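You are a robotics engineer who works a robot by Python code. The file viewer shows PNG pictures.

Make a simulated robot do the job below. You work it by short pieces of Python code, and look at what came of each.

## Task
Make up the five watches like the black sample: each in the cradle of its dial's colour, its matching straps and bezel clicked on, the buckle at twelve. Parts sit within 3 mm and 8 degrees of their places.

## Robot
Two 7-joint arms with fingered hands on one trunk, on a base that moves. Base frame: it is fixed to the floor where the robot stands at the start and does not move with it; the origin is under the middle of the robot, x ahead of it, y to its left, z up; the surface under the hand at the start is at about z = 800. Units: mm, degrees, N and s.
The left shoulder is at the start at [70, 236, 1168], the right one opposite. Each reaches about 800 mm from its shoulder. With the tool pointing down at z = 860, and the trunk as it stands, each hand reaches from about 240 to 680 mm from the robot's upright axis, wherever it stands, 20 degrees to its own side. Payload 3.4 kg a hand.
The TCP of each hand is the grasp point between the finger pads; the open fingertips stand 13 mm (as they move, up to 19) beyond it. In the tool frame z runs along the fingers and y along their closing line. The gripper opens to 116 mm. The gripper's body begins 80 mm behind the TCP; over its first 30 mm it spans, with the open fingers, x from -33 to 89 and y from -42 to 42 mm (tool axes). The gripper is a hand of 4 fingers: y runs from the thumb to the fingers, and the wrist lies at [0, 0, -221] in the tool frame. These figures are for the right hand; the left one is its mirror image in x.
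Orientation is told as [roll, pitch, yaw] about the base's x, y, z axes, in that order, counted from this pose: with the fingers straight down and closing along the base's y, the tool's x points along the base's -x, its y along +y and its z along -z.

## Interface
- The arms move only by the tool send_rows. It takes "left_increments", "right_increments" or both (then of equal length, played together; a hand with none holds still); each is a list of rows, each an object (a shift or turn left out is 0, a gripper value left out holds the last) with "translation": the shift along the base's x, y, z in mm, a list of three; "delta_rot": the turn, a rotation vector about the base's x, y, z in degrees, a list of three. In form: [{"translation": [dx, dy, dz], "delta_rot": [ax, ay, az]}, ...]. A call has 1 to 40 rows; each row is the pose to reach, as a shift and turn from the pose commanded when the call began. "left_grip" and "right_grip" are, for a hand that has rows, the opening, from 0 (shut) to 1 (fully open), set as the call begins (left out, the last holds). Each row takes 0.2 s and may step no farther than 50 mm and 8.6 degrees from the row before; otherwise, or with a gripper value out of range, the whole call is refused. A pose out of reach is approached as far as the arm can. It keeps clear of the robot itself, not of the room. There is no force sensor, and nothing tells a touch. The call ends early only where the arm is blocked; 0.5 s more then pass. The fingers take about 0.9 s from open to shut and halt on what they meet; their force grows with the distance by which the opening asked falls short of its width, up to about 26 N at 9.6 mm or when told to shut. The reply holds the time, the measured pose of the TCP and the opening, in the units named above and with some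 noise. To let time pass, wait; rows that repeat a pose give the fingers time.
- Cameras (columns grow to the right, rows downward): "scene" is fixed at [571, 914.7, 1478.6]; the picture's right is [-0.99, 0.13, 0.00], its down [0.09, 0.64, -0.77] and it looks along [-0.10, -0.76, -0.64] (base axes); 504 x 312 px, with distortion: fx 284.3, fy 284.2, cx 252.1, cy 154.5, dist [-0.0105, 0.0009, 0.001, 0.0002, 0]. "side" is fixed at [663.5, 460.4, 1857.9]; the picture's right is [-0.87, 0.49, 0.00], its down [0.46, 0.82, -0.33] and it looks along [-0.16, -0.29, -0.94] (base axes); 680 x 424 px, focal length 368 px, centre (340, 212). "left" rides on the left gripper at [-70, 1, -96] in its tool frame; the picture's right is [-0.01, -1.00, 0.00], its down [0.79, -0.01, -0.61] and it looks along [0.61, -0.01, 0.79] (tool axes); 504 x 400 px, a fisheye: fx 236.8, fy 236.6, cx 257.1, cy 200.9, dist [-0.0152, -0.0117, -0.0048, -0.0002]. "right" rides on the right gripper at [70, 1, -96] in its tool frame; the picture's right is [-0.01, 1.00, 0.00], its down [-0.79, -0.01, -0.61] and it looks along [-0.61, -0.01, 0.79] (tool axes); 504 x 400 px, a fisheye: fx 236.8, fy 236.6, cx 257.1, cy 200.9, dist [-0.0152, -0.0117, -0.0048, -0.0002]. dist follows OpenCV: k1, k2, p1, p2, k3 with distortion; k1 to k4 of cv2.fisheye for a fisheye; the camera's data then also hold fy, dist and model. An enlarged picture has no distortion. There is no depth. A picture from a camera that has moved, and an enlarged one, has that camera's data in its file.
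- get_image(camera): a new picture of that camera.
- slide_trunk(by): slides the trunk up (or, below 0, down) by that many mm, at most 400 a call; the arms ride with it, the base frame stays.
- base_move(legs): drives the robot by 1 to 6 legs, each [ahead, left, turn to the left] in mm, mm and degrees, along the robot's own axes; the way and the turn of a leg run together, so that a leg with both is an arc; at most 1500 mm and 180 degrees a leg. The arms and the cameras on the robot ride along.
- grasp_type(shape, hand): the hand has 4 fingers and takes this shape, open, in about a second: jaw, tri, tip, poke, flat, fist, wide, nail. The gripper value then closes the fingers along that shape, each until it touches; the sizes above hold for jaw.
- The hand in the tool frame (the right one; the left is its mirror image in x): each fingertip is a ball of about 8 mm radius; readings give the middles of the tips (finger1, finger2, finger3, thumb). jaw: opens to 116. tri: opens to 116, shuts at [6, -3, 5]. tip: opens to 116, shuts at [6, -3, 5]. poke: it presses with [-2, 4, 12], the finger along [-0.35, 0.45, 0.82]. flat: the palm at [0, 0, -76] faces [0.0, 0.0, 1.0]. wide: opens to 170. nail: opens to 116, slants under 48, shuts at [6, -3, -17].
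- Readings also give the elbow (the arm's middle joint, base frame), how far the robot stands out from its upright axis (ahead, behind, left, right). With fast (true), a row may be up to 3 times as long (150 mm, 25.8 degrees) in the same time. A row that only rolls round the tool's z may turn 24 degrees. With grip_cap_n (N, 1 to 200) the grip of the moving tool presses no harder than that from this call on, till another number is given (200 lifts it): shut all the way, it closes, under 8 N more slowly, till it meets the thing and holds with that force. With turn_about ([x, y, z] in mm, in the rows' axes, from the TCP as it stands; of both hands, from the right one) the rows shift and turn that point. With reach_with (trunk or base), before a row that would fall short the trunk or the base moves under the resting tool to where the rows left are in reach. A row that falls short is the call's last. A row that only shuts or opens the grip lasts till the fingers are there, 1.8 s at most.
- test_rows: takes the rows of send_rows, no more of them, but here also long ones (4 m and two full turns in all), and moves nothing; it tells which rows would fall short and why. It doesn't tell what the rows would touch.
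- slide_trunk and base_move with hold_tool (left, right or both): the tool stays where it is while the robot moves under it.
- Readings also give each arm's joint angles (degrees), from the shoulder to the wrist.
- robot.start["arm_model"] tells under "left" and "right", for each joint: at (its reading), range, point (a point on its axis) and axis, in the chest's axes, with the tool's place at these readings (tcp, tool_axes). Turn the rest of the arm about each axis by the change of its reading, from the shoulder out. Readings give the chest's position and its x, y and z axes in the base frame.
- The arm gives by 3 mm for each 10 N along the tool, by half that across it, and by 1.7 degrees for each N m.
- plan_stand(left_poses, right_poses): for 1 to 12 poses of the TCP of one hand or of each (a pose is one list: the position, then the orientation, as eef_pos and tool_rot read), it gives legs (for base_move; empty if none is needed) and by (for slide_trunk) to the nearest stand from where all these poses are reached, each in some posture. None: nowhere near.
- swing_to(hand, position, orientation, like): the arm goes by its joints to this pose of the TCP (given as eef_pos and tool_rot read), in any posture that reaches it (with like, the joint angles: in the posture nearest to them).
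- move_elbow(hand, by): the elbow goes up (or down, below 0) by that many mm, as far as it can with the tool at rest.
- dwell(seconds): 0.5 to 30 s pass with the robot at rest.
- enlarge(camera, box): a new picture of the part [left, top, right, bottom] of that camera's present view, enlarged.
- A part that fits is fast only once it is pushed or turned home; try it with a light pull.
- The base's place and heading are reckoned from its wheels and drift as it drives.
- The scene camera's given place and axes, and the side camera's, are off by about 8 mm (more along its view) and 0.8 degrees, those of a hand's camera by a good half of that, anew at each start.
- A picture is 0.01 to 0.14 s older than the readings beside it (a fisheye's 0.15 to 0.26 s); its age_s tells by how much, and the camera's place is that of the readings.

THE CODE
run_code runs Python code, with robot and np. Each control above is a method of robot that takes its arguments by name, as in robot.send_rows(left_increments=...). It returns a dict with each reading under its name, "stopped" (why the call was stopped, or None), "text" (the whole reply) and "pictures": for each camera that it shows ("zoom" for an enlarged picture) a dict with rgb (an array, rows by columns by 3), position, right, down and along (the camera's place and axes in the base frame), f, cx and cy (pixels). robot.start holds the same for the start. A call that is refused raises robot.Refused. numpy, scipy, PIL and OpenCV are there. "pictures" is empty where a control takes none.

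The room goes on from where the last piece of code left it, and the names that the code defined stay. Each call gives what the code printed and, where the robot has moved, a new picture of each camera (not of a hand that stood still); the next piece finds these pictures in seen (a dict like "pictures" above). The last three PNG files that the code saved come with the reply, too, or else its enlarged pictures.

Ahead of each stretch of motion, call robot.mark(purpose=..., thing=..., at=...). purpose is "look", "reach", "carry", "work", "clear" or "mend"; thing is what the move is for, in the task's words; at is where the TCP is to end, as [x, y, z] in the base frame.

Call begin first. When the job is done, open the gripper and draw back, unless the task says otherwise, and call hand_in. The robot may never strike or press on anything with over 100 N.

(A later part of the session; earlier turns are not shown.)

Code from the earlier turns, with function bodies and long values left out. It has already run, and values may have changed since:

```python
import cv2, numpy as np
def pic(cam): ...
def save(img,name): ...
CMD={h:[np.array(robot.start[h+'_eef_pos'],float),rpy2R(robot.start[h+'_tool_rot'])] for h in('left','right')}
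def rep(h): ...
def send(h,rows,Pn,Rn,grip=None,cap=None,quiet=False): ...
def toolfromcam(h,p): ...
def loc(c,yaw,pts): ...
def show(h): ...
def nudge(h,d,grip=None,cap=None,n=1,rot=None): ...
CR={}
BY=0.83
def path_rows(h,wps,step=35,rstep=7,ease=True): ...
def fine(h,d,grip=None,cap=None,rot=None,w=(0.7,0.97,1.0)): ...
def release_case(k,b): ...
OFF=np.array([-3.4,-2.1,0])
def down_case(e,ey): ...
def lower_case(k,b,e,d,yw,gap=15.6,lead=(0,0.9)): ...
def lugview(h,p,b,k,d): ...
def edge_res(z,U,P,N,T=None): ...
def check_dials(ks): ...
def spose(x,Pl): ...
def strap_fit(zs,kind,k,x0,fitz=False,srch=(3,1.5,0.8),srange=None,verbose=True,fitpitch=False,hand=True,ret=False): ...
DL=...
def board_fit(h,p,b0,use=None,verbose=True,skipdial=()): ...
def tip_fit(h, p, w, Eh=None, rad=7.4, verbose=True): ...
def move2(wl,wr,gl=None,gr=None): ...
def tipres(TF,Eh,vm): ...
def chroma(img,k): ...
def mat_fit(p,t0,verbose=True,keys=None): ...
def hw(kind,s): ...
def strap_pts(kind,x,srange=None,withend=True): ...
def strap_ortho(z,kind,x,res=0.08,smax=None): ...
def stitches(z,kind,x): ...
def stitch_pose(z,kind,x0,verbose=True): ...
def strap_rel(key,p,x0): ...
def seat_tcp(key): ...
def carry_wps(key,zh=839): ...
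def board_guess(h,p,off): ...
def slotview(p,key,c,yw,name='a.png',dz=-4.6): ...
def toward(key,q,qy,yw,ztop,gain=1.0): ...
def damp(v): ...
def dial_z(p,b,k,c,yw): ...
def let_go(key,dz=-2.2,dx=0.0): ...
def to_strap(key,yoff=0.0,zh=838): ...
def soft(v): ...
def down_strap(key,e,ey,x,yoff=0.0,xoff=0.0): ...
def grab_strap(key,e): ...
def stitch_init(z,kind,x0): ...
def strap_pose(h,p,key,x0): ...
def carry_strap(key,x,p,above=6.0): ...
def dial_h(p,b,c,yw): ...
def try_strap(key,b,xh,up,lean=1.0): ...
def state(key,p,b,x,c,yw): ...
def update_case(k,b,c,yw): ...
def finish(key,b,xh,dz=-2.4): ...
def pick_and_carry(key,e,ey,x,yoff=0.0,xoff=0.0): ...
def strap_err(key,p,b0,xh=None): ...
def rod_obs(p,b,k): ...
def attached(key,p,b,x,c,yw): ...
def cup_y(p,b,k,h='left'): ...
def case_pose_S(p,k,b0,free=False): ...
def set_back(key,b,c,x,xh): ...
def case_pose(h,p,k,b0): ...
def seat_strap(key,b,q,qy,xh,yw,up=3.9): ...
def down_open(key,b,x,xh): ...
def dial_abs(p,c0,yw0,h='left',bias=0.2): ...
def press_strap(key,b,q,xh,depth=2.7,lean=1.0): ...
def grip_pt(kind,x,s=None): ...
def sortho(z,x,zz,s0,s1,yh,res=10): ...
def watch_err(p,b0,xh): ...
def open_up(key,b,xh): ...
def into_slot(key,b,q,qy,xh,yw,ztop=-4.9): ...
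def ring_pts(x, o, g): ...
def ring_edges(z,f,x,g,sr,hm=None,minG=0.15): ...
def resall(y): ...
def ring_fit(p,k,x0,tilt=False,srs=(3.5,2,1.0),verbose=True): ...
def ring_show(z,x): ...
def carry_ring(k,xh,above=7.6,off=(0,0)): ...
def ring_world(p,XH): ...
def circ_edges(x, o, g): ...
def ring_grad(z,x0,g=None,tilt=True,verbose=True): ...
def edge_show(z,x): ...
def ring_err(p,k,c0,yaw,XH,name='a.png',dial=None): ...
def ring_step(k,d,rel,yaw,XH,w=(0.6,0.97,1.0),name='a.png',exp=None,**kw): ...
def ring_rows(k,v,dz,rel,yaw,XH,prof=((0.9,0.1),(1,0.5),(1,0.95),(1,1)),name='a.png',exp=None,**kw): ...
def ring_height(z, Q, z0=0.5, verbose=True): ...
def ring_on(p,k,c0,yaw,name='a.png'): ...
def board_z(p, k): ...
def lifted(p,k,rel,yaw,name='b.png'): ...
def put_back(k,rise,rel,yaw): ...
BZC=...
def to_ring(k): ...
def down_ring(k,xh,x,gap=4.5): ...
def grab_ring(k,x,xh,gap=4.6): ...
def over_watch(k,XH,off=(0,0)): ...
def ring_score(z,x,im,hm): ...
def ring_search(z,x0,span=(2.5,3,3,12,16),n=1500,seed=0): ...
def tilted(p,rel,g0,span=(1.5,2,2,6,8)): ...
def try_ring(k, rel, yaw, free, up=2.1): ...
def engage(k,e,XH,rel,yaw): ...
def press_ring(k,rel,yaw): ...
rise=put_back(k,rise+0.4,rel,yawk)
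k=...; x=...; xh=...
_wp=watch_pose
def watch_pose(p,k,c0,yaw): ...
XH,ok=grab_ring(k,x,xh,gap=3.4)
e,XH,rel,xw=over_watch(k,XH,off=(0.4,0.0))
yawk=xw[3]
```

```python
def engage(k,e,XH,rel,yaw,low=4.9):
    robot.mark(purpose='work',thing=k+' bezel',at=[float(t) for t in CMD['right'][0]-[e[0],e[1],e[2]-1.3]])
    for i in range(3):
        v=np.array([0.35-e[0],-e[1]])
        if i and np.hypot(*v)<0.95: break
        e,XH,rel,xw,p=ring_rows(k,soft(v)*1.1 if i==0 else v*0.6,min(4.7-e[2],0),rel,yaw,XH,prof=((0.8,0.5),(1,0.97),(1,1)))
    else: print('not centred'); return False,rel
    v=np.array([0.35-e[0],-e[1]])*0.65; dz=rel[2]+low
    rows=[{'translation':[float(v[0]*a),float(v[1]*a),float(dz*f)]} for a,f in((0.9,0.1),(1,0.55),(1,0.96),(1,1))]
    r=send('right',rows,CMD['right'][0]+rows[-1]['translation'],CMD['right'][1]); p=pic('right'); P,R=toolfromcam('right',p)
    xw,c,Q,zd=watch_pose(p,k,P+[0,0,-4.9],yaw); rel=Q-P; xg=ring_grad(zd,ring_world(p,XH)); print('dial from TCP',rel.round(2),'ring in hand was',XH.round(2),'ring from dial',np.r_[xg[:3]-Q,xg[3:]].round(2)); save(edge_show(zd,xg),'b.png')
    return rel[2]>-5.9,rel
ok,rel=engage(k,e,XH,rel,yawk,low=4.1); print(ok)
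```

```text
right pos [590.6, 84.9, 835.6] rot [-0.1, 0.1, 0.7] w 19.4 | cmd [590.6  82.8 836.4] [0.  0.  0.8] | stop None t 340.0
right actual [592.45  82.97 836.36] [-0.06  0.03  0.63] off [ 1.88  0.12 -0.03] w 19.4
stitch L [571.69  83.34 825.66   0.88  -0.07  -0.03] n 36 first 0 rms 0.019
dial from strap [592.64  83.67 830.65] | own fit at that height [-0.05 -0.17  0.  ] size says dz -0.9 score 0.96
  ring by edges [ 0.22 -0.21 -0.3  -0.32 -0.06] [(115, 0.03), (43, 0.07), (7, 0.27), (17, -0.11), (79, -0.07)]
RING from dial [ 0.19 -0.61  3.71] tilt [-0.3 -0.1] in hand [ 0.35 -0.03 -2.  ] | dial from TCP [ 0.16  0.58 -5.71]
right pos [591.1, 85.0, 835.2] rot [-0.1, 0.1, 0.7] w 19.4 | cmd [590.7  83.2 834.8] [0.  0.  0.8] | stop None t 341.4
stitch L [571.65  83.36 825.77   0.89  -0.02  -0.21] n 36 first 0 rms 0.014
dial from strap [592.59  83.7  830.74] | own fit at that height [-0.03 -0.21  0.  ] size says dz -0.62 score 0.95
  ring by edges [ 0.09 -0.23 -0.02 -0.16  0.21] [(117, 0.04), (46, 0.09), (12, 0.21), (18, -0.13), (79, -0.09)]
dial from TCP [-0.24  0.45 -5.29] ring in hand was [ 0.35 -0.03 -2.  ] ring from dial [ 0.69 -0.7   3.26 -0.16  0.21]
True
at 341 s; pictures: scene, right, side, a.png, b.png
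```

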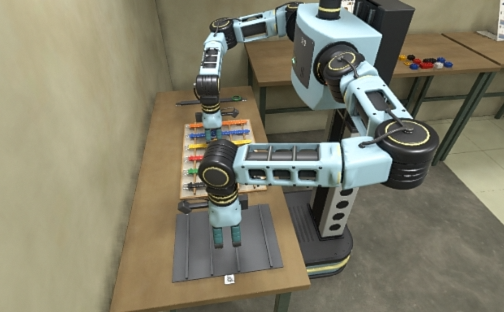

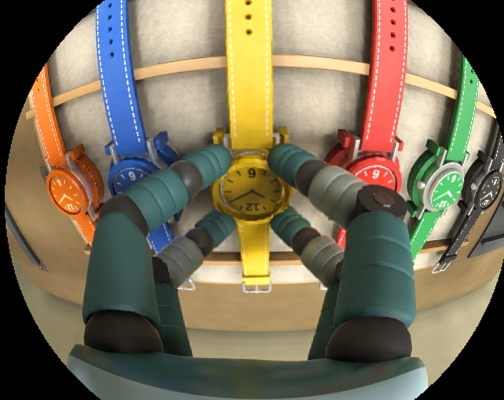

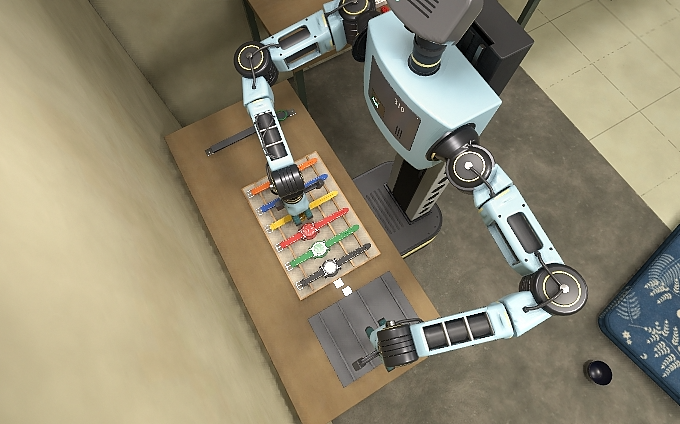

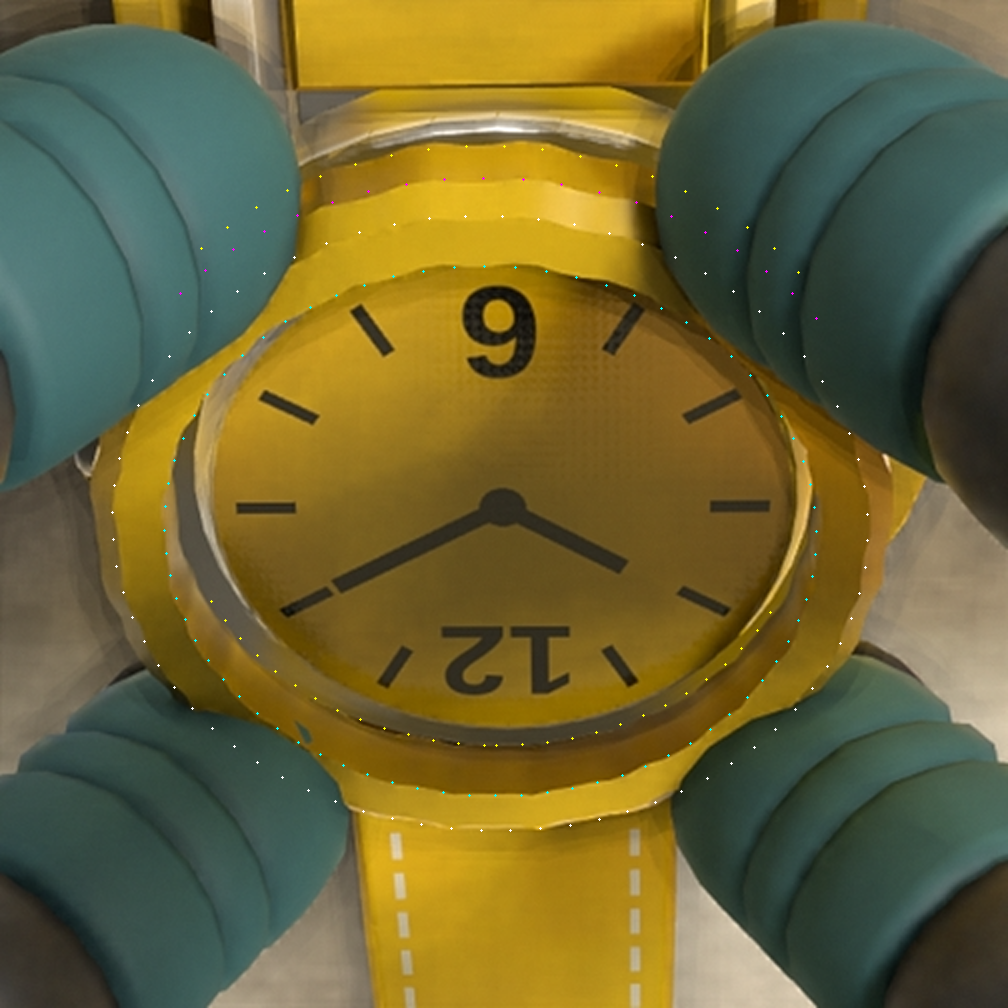

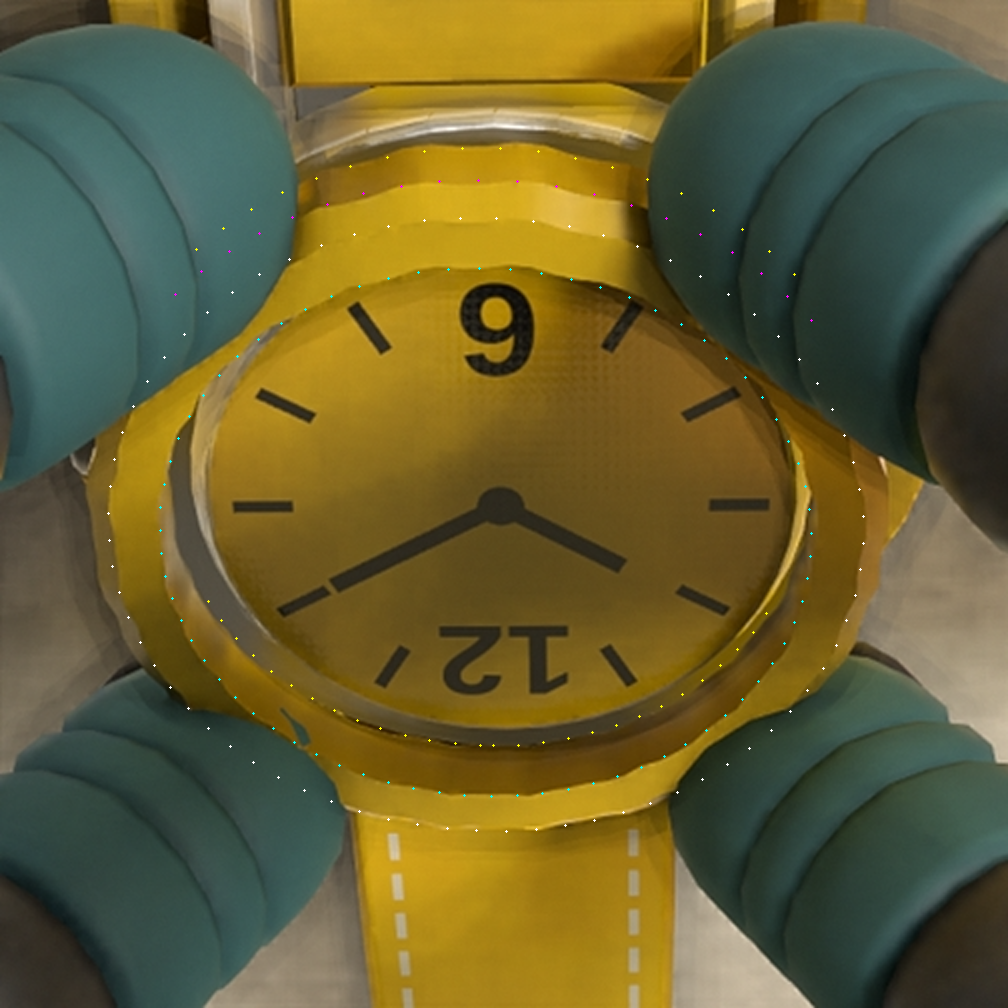

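```python
def press_ring(k,rel,yaw,zd_=830.6):
    up=zd_+13.8-CMD['right'][0][2]; rows=[{'translation':[0,0,float(t)]} for t in(0.08*up,0.7*up,up)]
    r=send('right',rows,CMD['right'][0]+rows[-1]['translation'],CMD['right'][1],grip=30,cap=16); p=pic('right'); P,R=toolfromcam('right',p)
    xw,c,Q,zd=watch_pose(p,k,P+[rel[0],rel[1],-12.2],yaw); rel=Q-P; xg=ring_grad(zd,np.r_[Q[:2],Q[2]+1.0,0,0]); g=np.r_[xg[:3]-Q,xg[3:]]; save(edge_show(zd,xg),'c.png'); print('loose ring',g.round(2),'dial from TCP',rel.round(2))
    if abs(g[2]+g[0]/0.72-1.1)>1.2 or np.abs(g[3:]).max()>2.2 or abs(g[1])>0.9: print('RING NOT DOWN'); return None
    v=soft(rel[:2]+[0.3,0]); dz=zd_+6.9-CMD['right'][0][2]
    rows=[{'translation':[float(v[0]*a),float(v[1]*a),float(dz*f)]} for a,f in((0.8,0.0),(1,0.35),(1,0.75),(1,0.98),(1,1))]
    r=send('right',rows,CMD['right'][0]+rows[-1]['translation'],CMD['right'][1],grip=4,cap=16); p=pic('right'); P,R=toolfromcam('right',p)
    xw,c,Q,zd=watch_pose(p,k,P+[0,0,-10.8],yaw); rel=Q-P; print('pressing: dial from TCP',rel.round(2),'so about',round((-rel[2]-6.9)/0.3),'N'); return rel
rel2=press_ring(k,rel,yawk)
if rel2 is not None: rise,rel,xw=try_ring(k,rel2,yawk,7.1,up=2.7)
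```

```text
right pos [591.5, 83.7, 842.3] rot [-0.1, 0.1, 0.6] w 30.7 | cmd [590.7  83.2 844.4] [0.  0.  0.8] | stop None t 343.0
stitch L [571.45  81.05 826.55   0.91  -0.13  -0.35] n 38 first 0 rms 0.029
dial from strap [592.39  81.42 831.56] | own fit at that height [-0.09 -0.2   0.  ] size says dz -0.19 score 0.99
  ring by edges [ 0.77 -0.48 -0.89 -0.3   0.11] [(112, -0.07), (11, 0.3), (29, 0.19), (39, -0.04), (111, -0.02)]
loose ring [ 0.77 -0.48  0.11 -0.3   0.11] dial from TCP [ -0.64  -0.61 -11.49]
right pos [591.8, 83.6, 841.5] rot [-0.1, 0.0, 0.7] w 3.7 | cmd [590.5  83.  837.5] [0.  0.  0.8] | stop None t 345.6
stitch L [571.16  83.15 826.04   0.95   0.04  -0.02] n 38 first 0 rms 0.014
dial from strap [592.11  83.5  830.99] | own fit at that height [-0.03 -0.11  0.  ] size says dz -1.62 score 0.63
pressing: dial from TCP [ -0.03  -0.08 -12.62] so about 19 N
right pos [590.8, 83.7, 833.2] rot [-0.1, 0.1, 0.7] w 30.6 | cmd [590.7  82.9 834.7] [0.  0.  0.8] | stop None t 346.8
stitch L [571.19  81.97 824.91   1.29  -0.09  -0.15] n 36 first 0 rms 0.016
dial from strap [592.13  82.46 829.9 ] | own fit at that height [-0.07 -0.2   0.  ] size says dz -0.22 score 0.99
stitch L [571.62  18.82 825.07   1.32  -0.11  -0.1 ] n 56 first 0 rms 0.026
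stitch L [570.29 146.78 824.86   0.82  -0.13  -0.14] n 55 first 0 rms 0.053
WATCH rose -0.06 pitch 0.03 | ring top over dial 1.02 y -0.02 | dial from TCP [-0.24 -0.33 -4.79]
right pos [591.8, 83.5, 832.8] rot [-0.1, 0.1, 0.7] w 18.9 | cmd [590.7  82.9 834.1] [0.  0.  0.8] | stop None t 348.1
[[18.7, 19.0, 5.0], [-20.2, 18.2, 5.2], [-19.2, -17.9, 3.8], [18.8, -17.2, 5.0]]
right pos [591.5, 83.4, 835.6] rot [-0.1, 0.1, 0.7] w 18.5 | cmd [590.7  82.9 836.8] [0.  0.  0.8] | stop None t 348.9
stitch L [571.45  82.79 828.44   0.65  -0.32  -0.01] n 36 first 0 rms 0.017
dial from strap [592.37  83.03 833.52] | own fit at that height [-0.12 -0.23  0.  ] size says dz -0.2 score 0.98
stitch L [572.32  19.2  827.63   1.36  -0.1   -0.08] n 56 first 0 rms 0.021
stitch L [570.88 147.16 827.46   0.86  -0.12  -0.12] n 56 first 0 rms 0.045
WATCH rose 0.97 pitch -0.21 | ring top over dial 1.03 y -0.03 | dial from TCP [-0.51  0.18 -4.16]
at 349 s; pictures: scene, side, c.png, a.png, b.png
```

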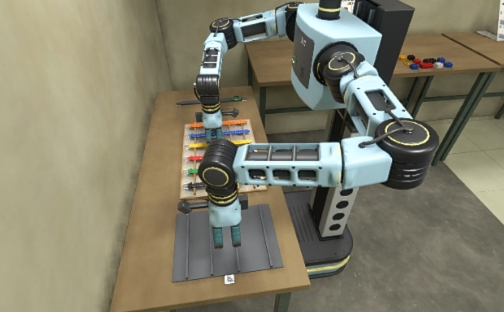

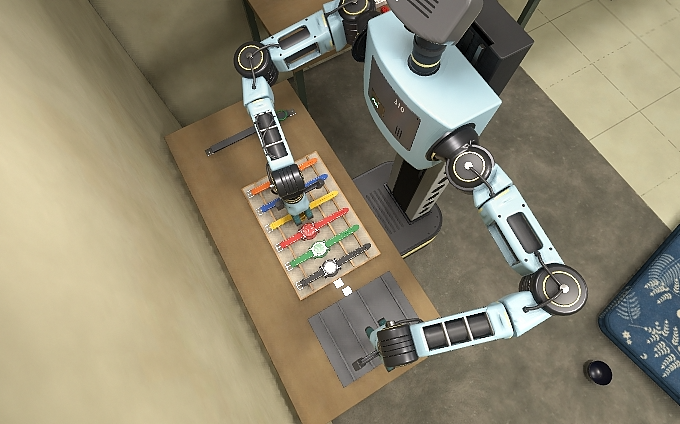

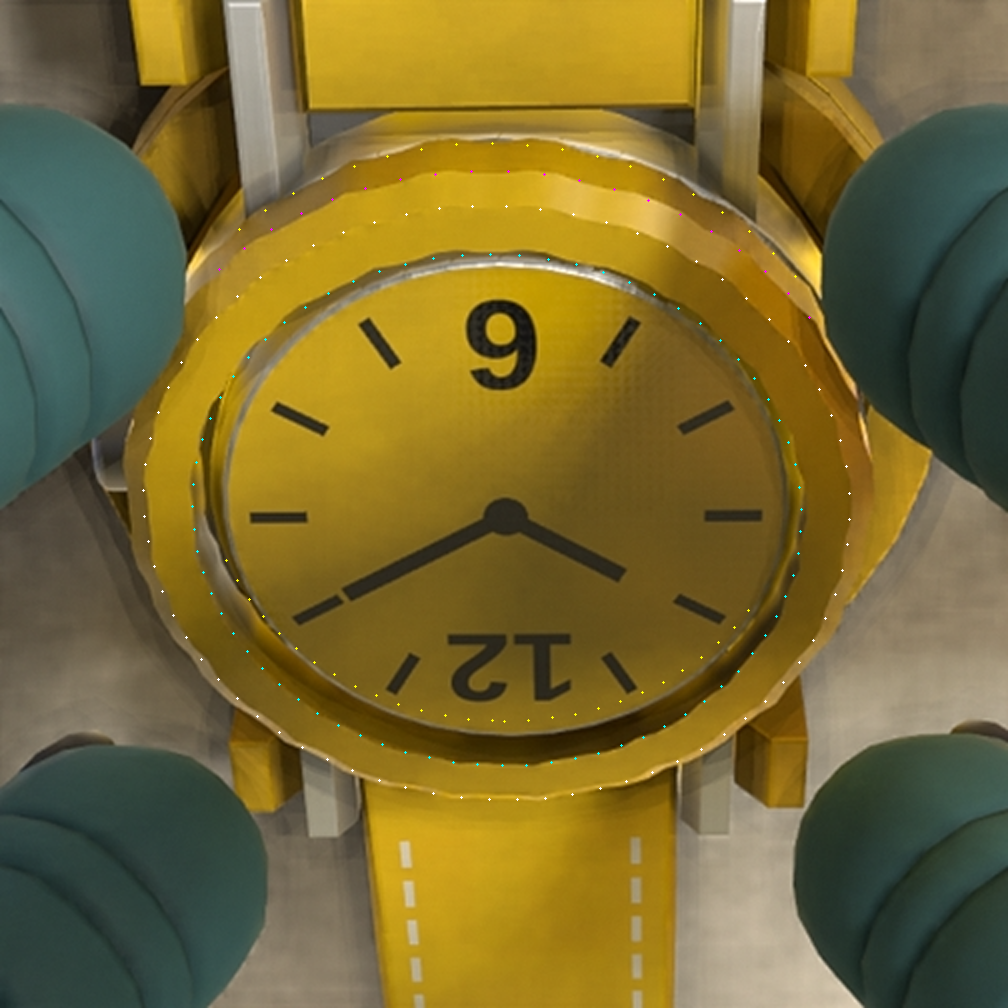

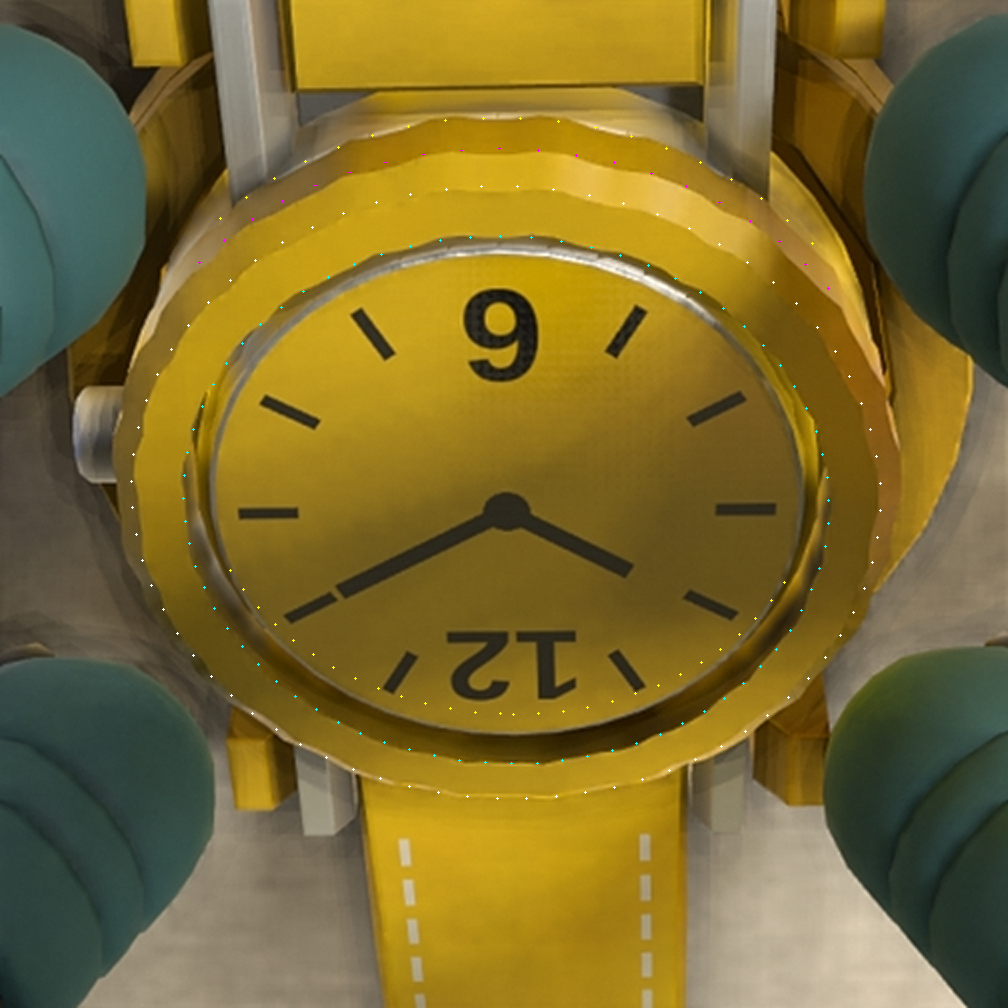

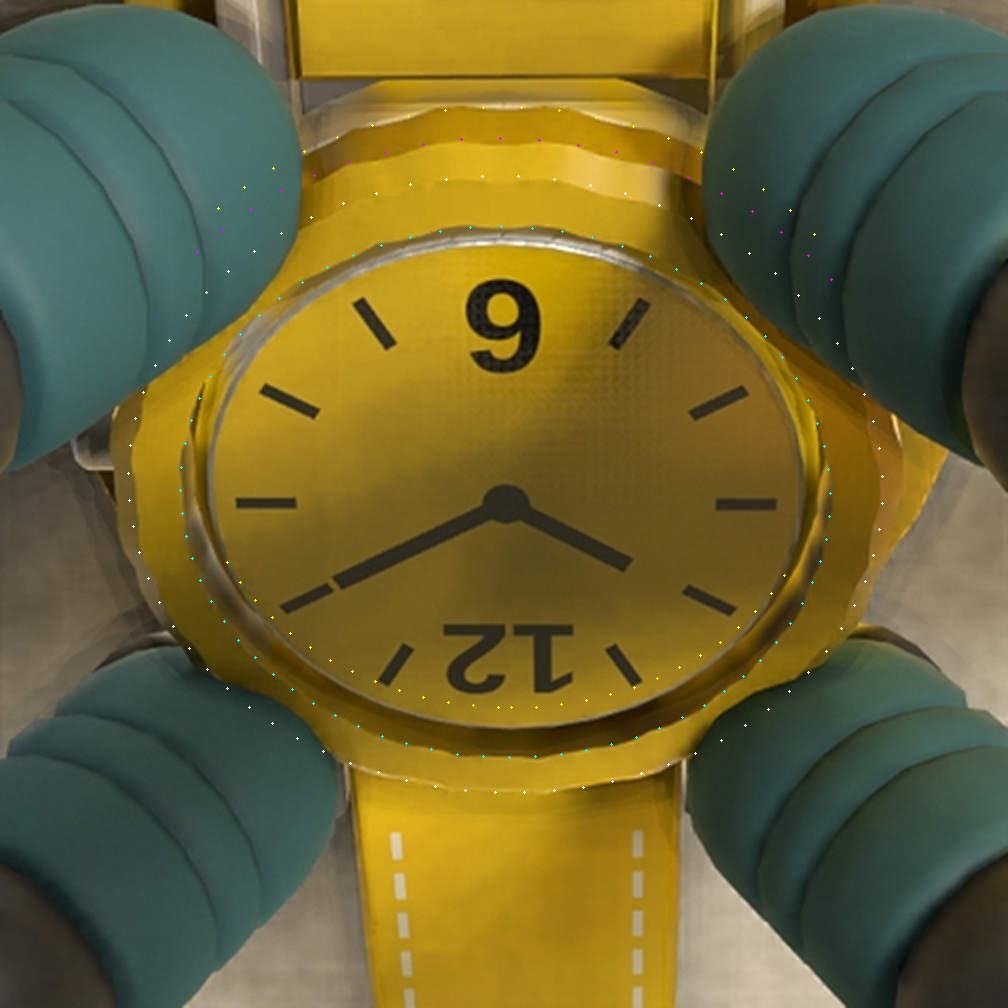

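```python
rise=put_back(k,rise+0.7,rel,yawk)
if abs(rise)<0.5:
    k='green'; BZC[k]=np.array([482.5,-255.7]); x,xh=to_ring(k)
    if np.hypot(*xh[:2])<3.5 and abs(xh[2]+19.5)<2: x,xh=down_ring(k,xh,x,gap=4.2)
```

```text
right pos [591.4, 83.5, 833.9] rot [-0.2, 0.1, 0.7] w 18.5 | cmd [590.7  82.9 834.9] [0.  0.  0.8] | stop None t 349.6
right pos [592.0, 84.9, 833.2] rot [-0.1, 0.1, 0.6] w 36.4 | cmd [590.7  82.9 834.9] [0.  0.  0.8] | stop None t 350.7
stitch L [570.35  82.75 824.85   1.1   -0.09  -0.01] n 36 first 0 rms 0.017
dial from strap [591.29  83.15 829.84] | own fit at that height [-0.1  -0.19  0.  ] size says dz -0.32 score 0.99
stitch L [571.53  18.71 824.92   1.37  -0.06  -0.03] n 56 first 0 rms 0.022
stitch L [570.07 146.66 824.85   0.86  -0.08  -0.08] n 56 first 0 rms 0.027
WATCH rose -0.03 pitch -0.02 | ring top over dial 1.01 y -0.03 | dial from TCP [-0.4  -0.55 -5.06]
[[19.7, 26.6, 4.3], [-18.9, 27.3, 5.3], [-19.2, -27.4, 5.2], [18.0, -27.1, 4.9]]
right pos [484.2, -256.1, 833.3] rot [-0.1, 0.1, 0.7] w 36.0 | cmd [ 482.5 -255.7  834. ] [0.  0.  0.8] | stop None t 354.3
right actual [ 483.36 -256.07  835.22] [0.04 0.15 0.71] off [ 0.86 -0.37  1.22] w 36.0
ring green [ 483.64 -255.33  813.38   -0.      0.  ] n 179 / 197 rms 0.19 | from TCP [  0.29   0.73 -21.84]
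  ring by edges [-0.8  -0.06  2.08 -0.    0.  ] [(136, 0.02), (30, 0.02), (35, 0.12), (35, -0.17), (97, -0.02)]
  by edges, from TCP [ -0.51   0.69 -19.76]
right pos [482.5, -255.5, 817.2] rot [-0.1, 0.1, 0.6] w 36.0 | cmd [ 482.1 -255.5  818.4] [0.  0.  0.8] | stop None t 355.5
right actual [ 483.   -257.55  818.46] [0.02 0.12 0.67] off [ 0.91 -2.07  0.02] w 36.0
ring green [ 483.97 -257.16  813.56   -0.      0.  ] n 184 / 222 rms 0.195 | from TCP [ 0.97  0.38 -4.89]
  ring by edges [-0.56 -0.09  1.25  0.    0.  ] [(135, 0.02), (34, 0.01), (35, 0.16), (35, -0.16), (101, -0.07)]
  by edges, from TCP [ 0.4   0.3  -3.64]
at 356 s; pictures: scene, right, side, b.png, a.png
```

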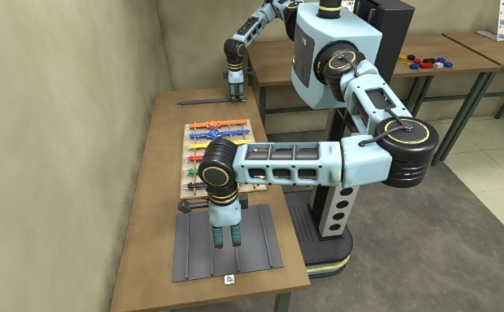

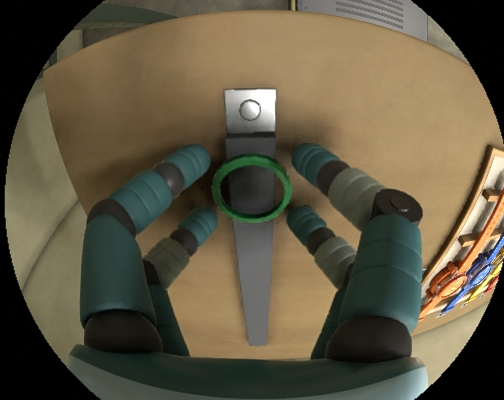

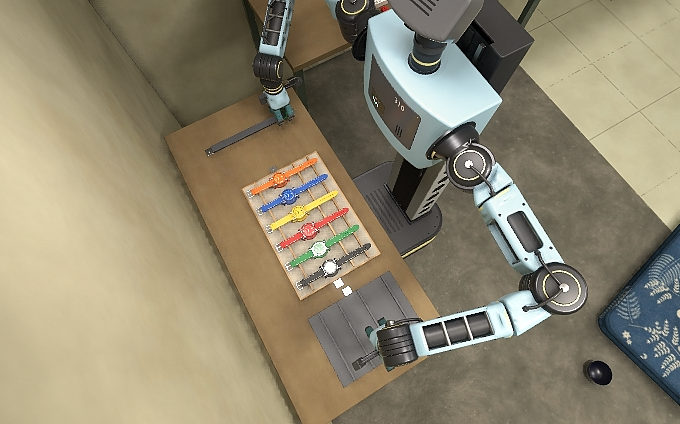

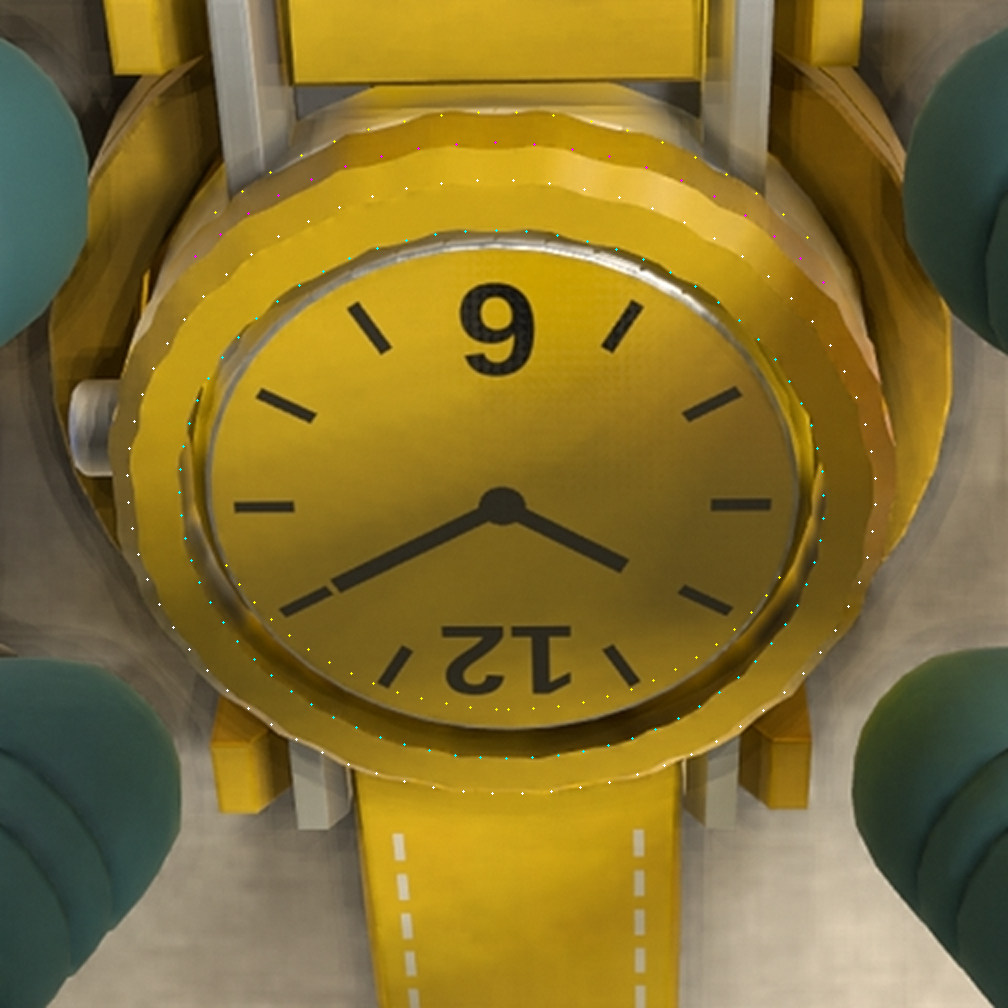

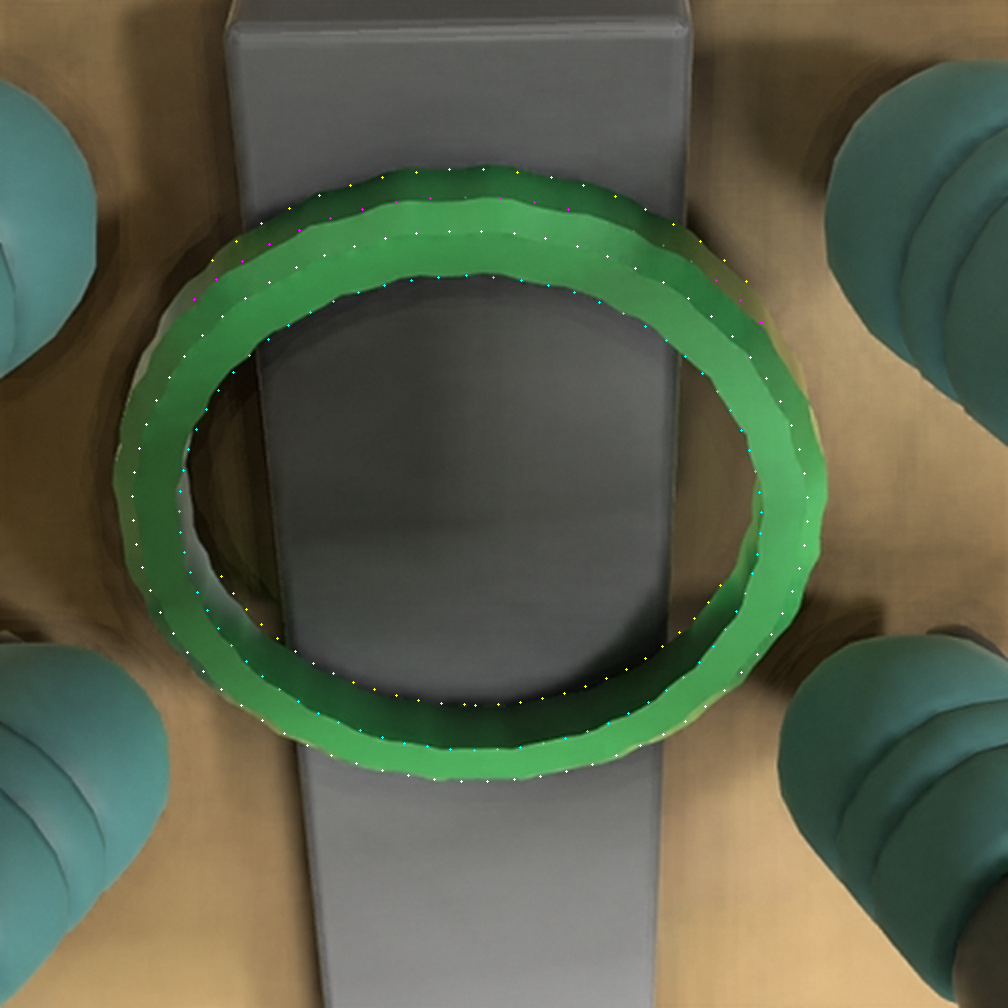

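```python
def carry_ring(k,xh,above=7.6,off=(0,0)):
    P=CMD['right'][0]; c=loc(CR['yellow'],BY,[DL[k][0],DL[k][1],0]); T=loc(c,BY,-xh*[1,1,0])+OFF+[off[0],off[1],0]; T[2]=829.1-xh[2]+above; u=(T-P)*[1,1,0]; u/=np.linalg.norm(u)
    robot.mark(purpose='carry',thing=k+' bezel',at=[float(T[0]),float(T[1]),835.])
    wps=[(P+[0,0,12],None,7),(np.r_[P[:2]+12*u[:2],857],None,22),(np.r_[T[:2]-14*u[:2],863],(0,0,BY),44),(np.r_[T[:2],855],None,14),(T,None,6)]
    rows,Pn,Rn=path_rows('right',wps); tr=robot.test_rows(right_increments=rows)['text']
    if 'every row is in reach' not in tr: print(tr); raise RuntimeError('reach')
    r=send('right',rows,Pn,Rn); return show('right')
XH,ok=grab_ring(k,x,xh,gap=3.64)
if -4.3<XH[2]<-1.8: e,XH,rel,xw=over_watch(k,XH,off=(0.6,-0.3)); yawk=xw[3]
```

```text
right pos [482.3, -255.2, 817.0] rot [-0.1, 0.2, 0.7] w 16.9 | cmd [ 482.3 -255.3  818.4] [0.  0.  0.8] | stop None t 357.8
[[18.9, 13.9, 3.9], [-19.5, 17.6, 3.9], [-19.3, -14.7, 4.2], [19.5, -16.0, 4.3]]
ring green [ 483.48 -257.09  814.86    0.      0.  ] n 120 / 148 rms 0.191 | from TCP [ 0.77  0.19 -3.42]
  ring by edges [-0.72 -0.02  1.2   1.55  0.69] [(112, 0.0), (40, 0.03), (10, 0.18), (15, -0.1), (45, -0.05)]
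  in hand [ 0.05  0.19 -2.22] tilt [1.6 0.7]
right pos [588.9, 211.4, 836.3] rot [-0.1, 0.1, 0.6] w 16.8 | cmd [588.5 211.4 838.7] [0.  0.  0.8] | stop None t 363.0
right actual [589.45 211.64 836.99] [-0.08  0.09  0.71] off [ 1.    0.19 -1.73] w 16.8
stitch L [569.18 211.16 824.39   1.95  -0.05  -0.11] n 38 first 0 rms 0.032
dial from strap [590.11 211.88 829.37] | own fit at that height [-0.1  -0.33  0.  ] size says dz -0.85 score 0.92
  ring by edges [ 0.93 -0.26 -0.93  2.03  2.06] [(96, 0.05), (43, 0.07), (10, 0.18), (14, -0.09), (54, -0.1)]
  ring by edges [ 0.01 -0.01 -0.02 -0.    0.08] [(95, 0.04), (41, 0.09), (10, 0.18), (14, -0.09), (57, -0.11)]
RING from dial [ 0.39 -0.1   4.45] tilt [2.  2.1] in hand [ 1.   -0.09 -3.17] | dial from TCP [ 0.61  0.02 -7.63]
at 363 s; pictures: scene, right, side, c.png, a.png
```

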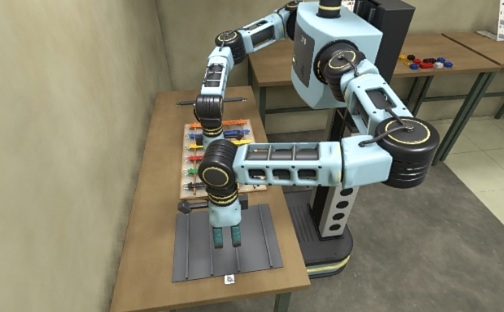

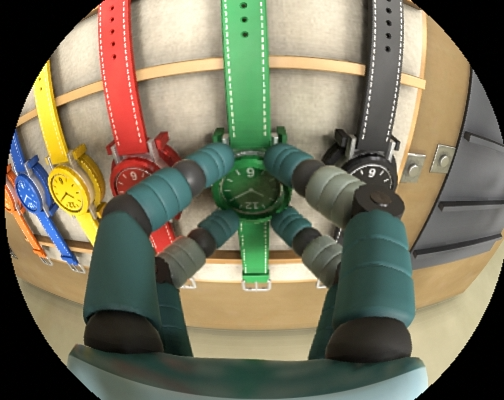

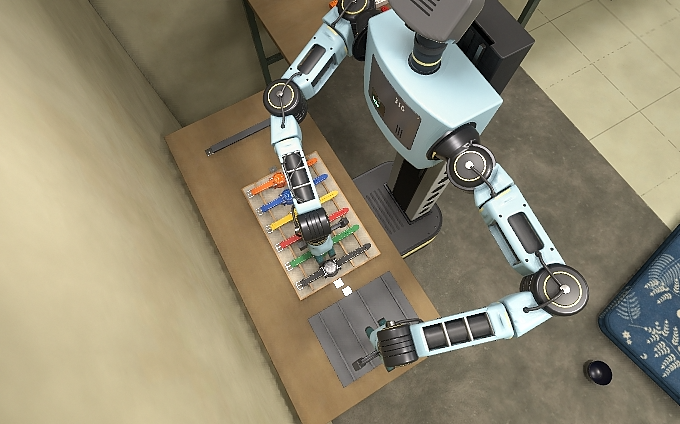

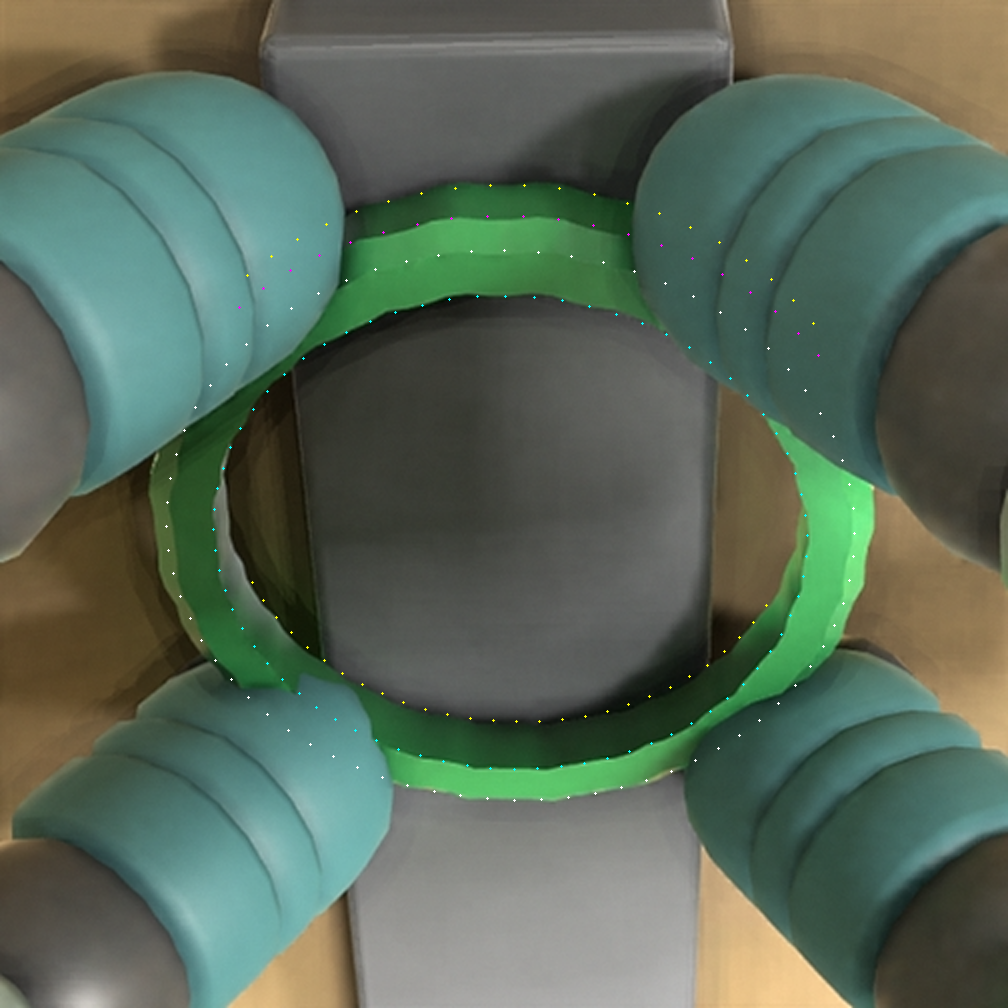

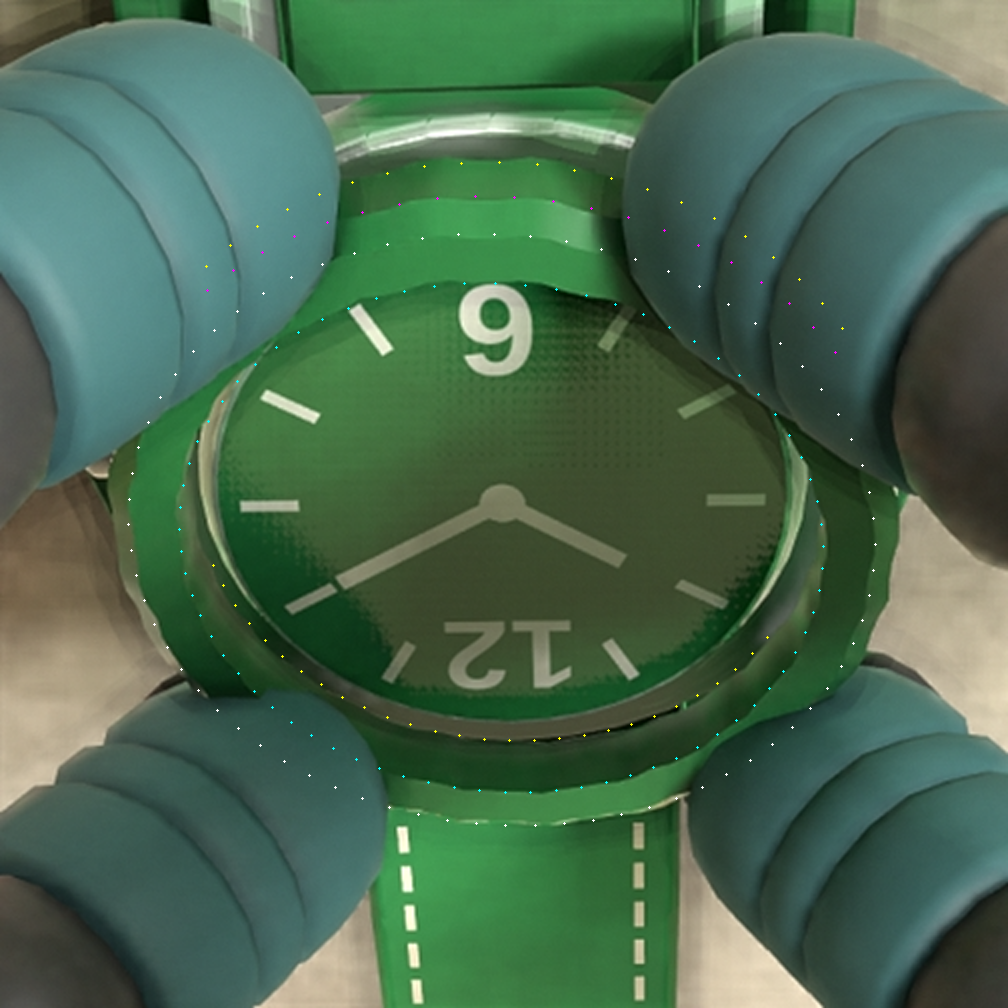

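```python
robot.mark(purpose='work',thing='green bezel',at=[588.5,211.4,835.5])
r=fine('right',[0,0,-2.0],w=(0.5,0.95,1.0),grip=0,cap=4); print(r['right_fingertips']); p=pic('right'); P,R=toolfromcam('right',p)
xw,c,Q,zd=watch_pose(p,k,P+rel+[0,0,1.5],yawk); rel=Q-P; xg=ring_grad(zd,np.r_[ring_world(p,XH)[:3],1.5,1.5]); print('dial from TCP',rel.round(2),'ring from dial',np.r_[xg[:3]-Q,xg[3:]].round(2)); save(edge_show(zd,xg),'b.png')
```

```text
right pos [589.4, 211.9, 834.7] rot [-0.1, 0.1, 0.7] w 16.9 | cmd [588.5 211.4 836.7] [0.  0.  0.8] | stop None t 364.2
[[19.0, 15.1, 3.6], [-19.5, 17.6, 3.9], [-19.0, -15.9, 3.8], [18.8, -15.1, 6.2]]
stitch L [568.85 211.04 825.18   1.93  -0.11  -0.15] n 36 first 0 rms 0.018
dial from strap [589.78 211.76 830.18] | own fit at that height [-0.1  -0.36  0.  ] size says dz -0.52 score 0.98
  ring by edges [ 0.41  0.1  -0.73 -0.82  0.15] [(99, 0.02), (39, 0.05), (2, 0.42), (15, -0.1), (59, -0.07)]
dial from TCP [ 0.75 -0.23 -5.97] ring from dial [0.66 0.25 2.07 0.68 1.65]
at 364 s; pictures: scene, side, b.png
```

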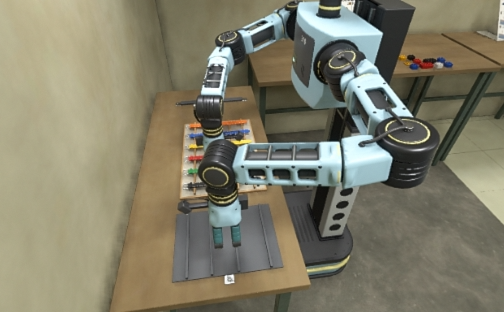

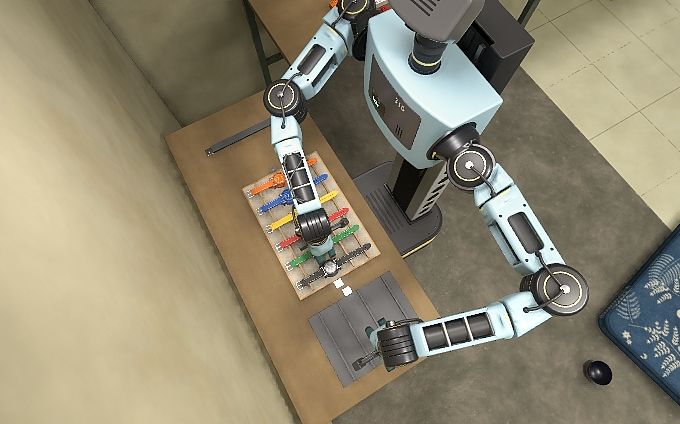

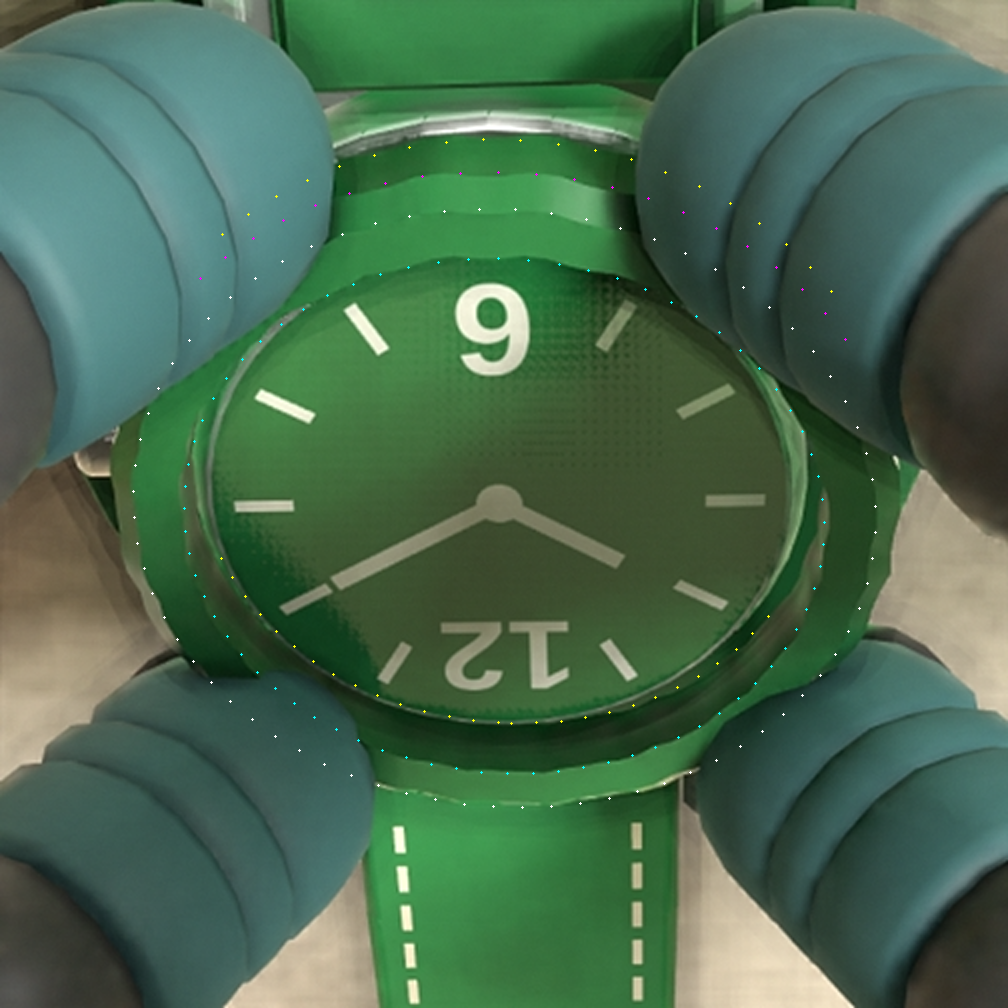

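```python
r=nudge('right',[0,0,0],grip=30,cap=16,n=1); print(r['right_fingertips']); p=pic('right'); rise,rel,xw=lifted(p,k,rel,yawk)
```

```text
right pos [589.3, 212.1, 835.2] rot [-0.1, 0.1, 0.7] w 30.0 | cmd [588.5 211.4 836.7] [0.  0.  0.8] | stop None t 365.2
[[19.8, 23.1, 4.3], [-19.2, 23.7, 5.3], [-19.3, -22.5, 3.9], [19.7, -24.2, 4.6]]
stitch L [568.67 211.28 825.38   1.7   -0.13   0.04] n 36 first 0 rms 0.019
dial from strap [589.59 211.9  830.38] | own fit at that height [-0.08 -0.32  0.  ] size says dz -0.15 score 0.99
stitch L [569.37 147.26 825.43   0.86  -0.08  -0.03] n 56 first 0 rms 0.022
stitch L [567.38 274.82 825.37   0.82  -0.09  -0.06] n 56 first 0 rms 0.023
WATCH rose -0.01 pitch -0.05 | ring top over dial 0.87 y 0.31 | dial from TCP [ 0.76 -0.28 -6.28]
at 365 s; pictures: scene, right, side, b.png
```

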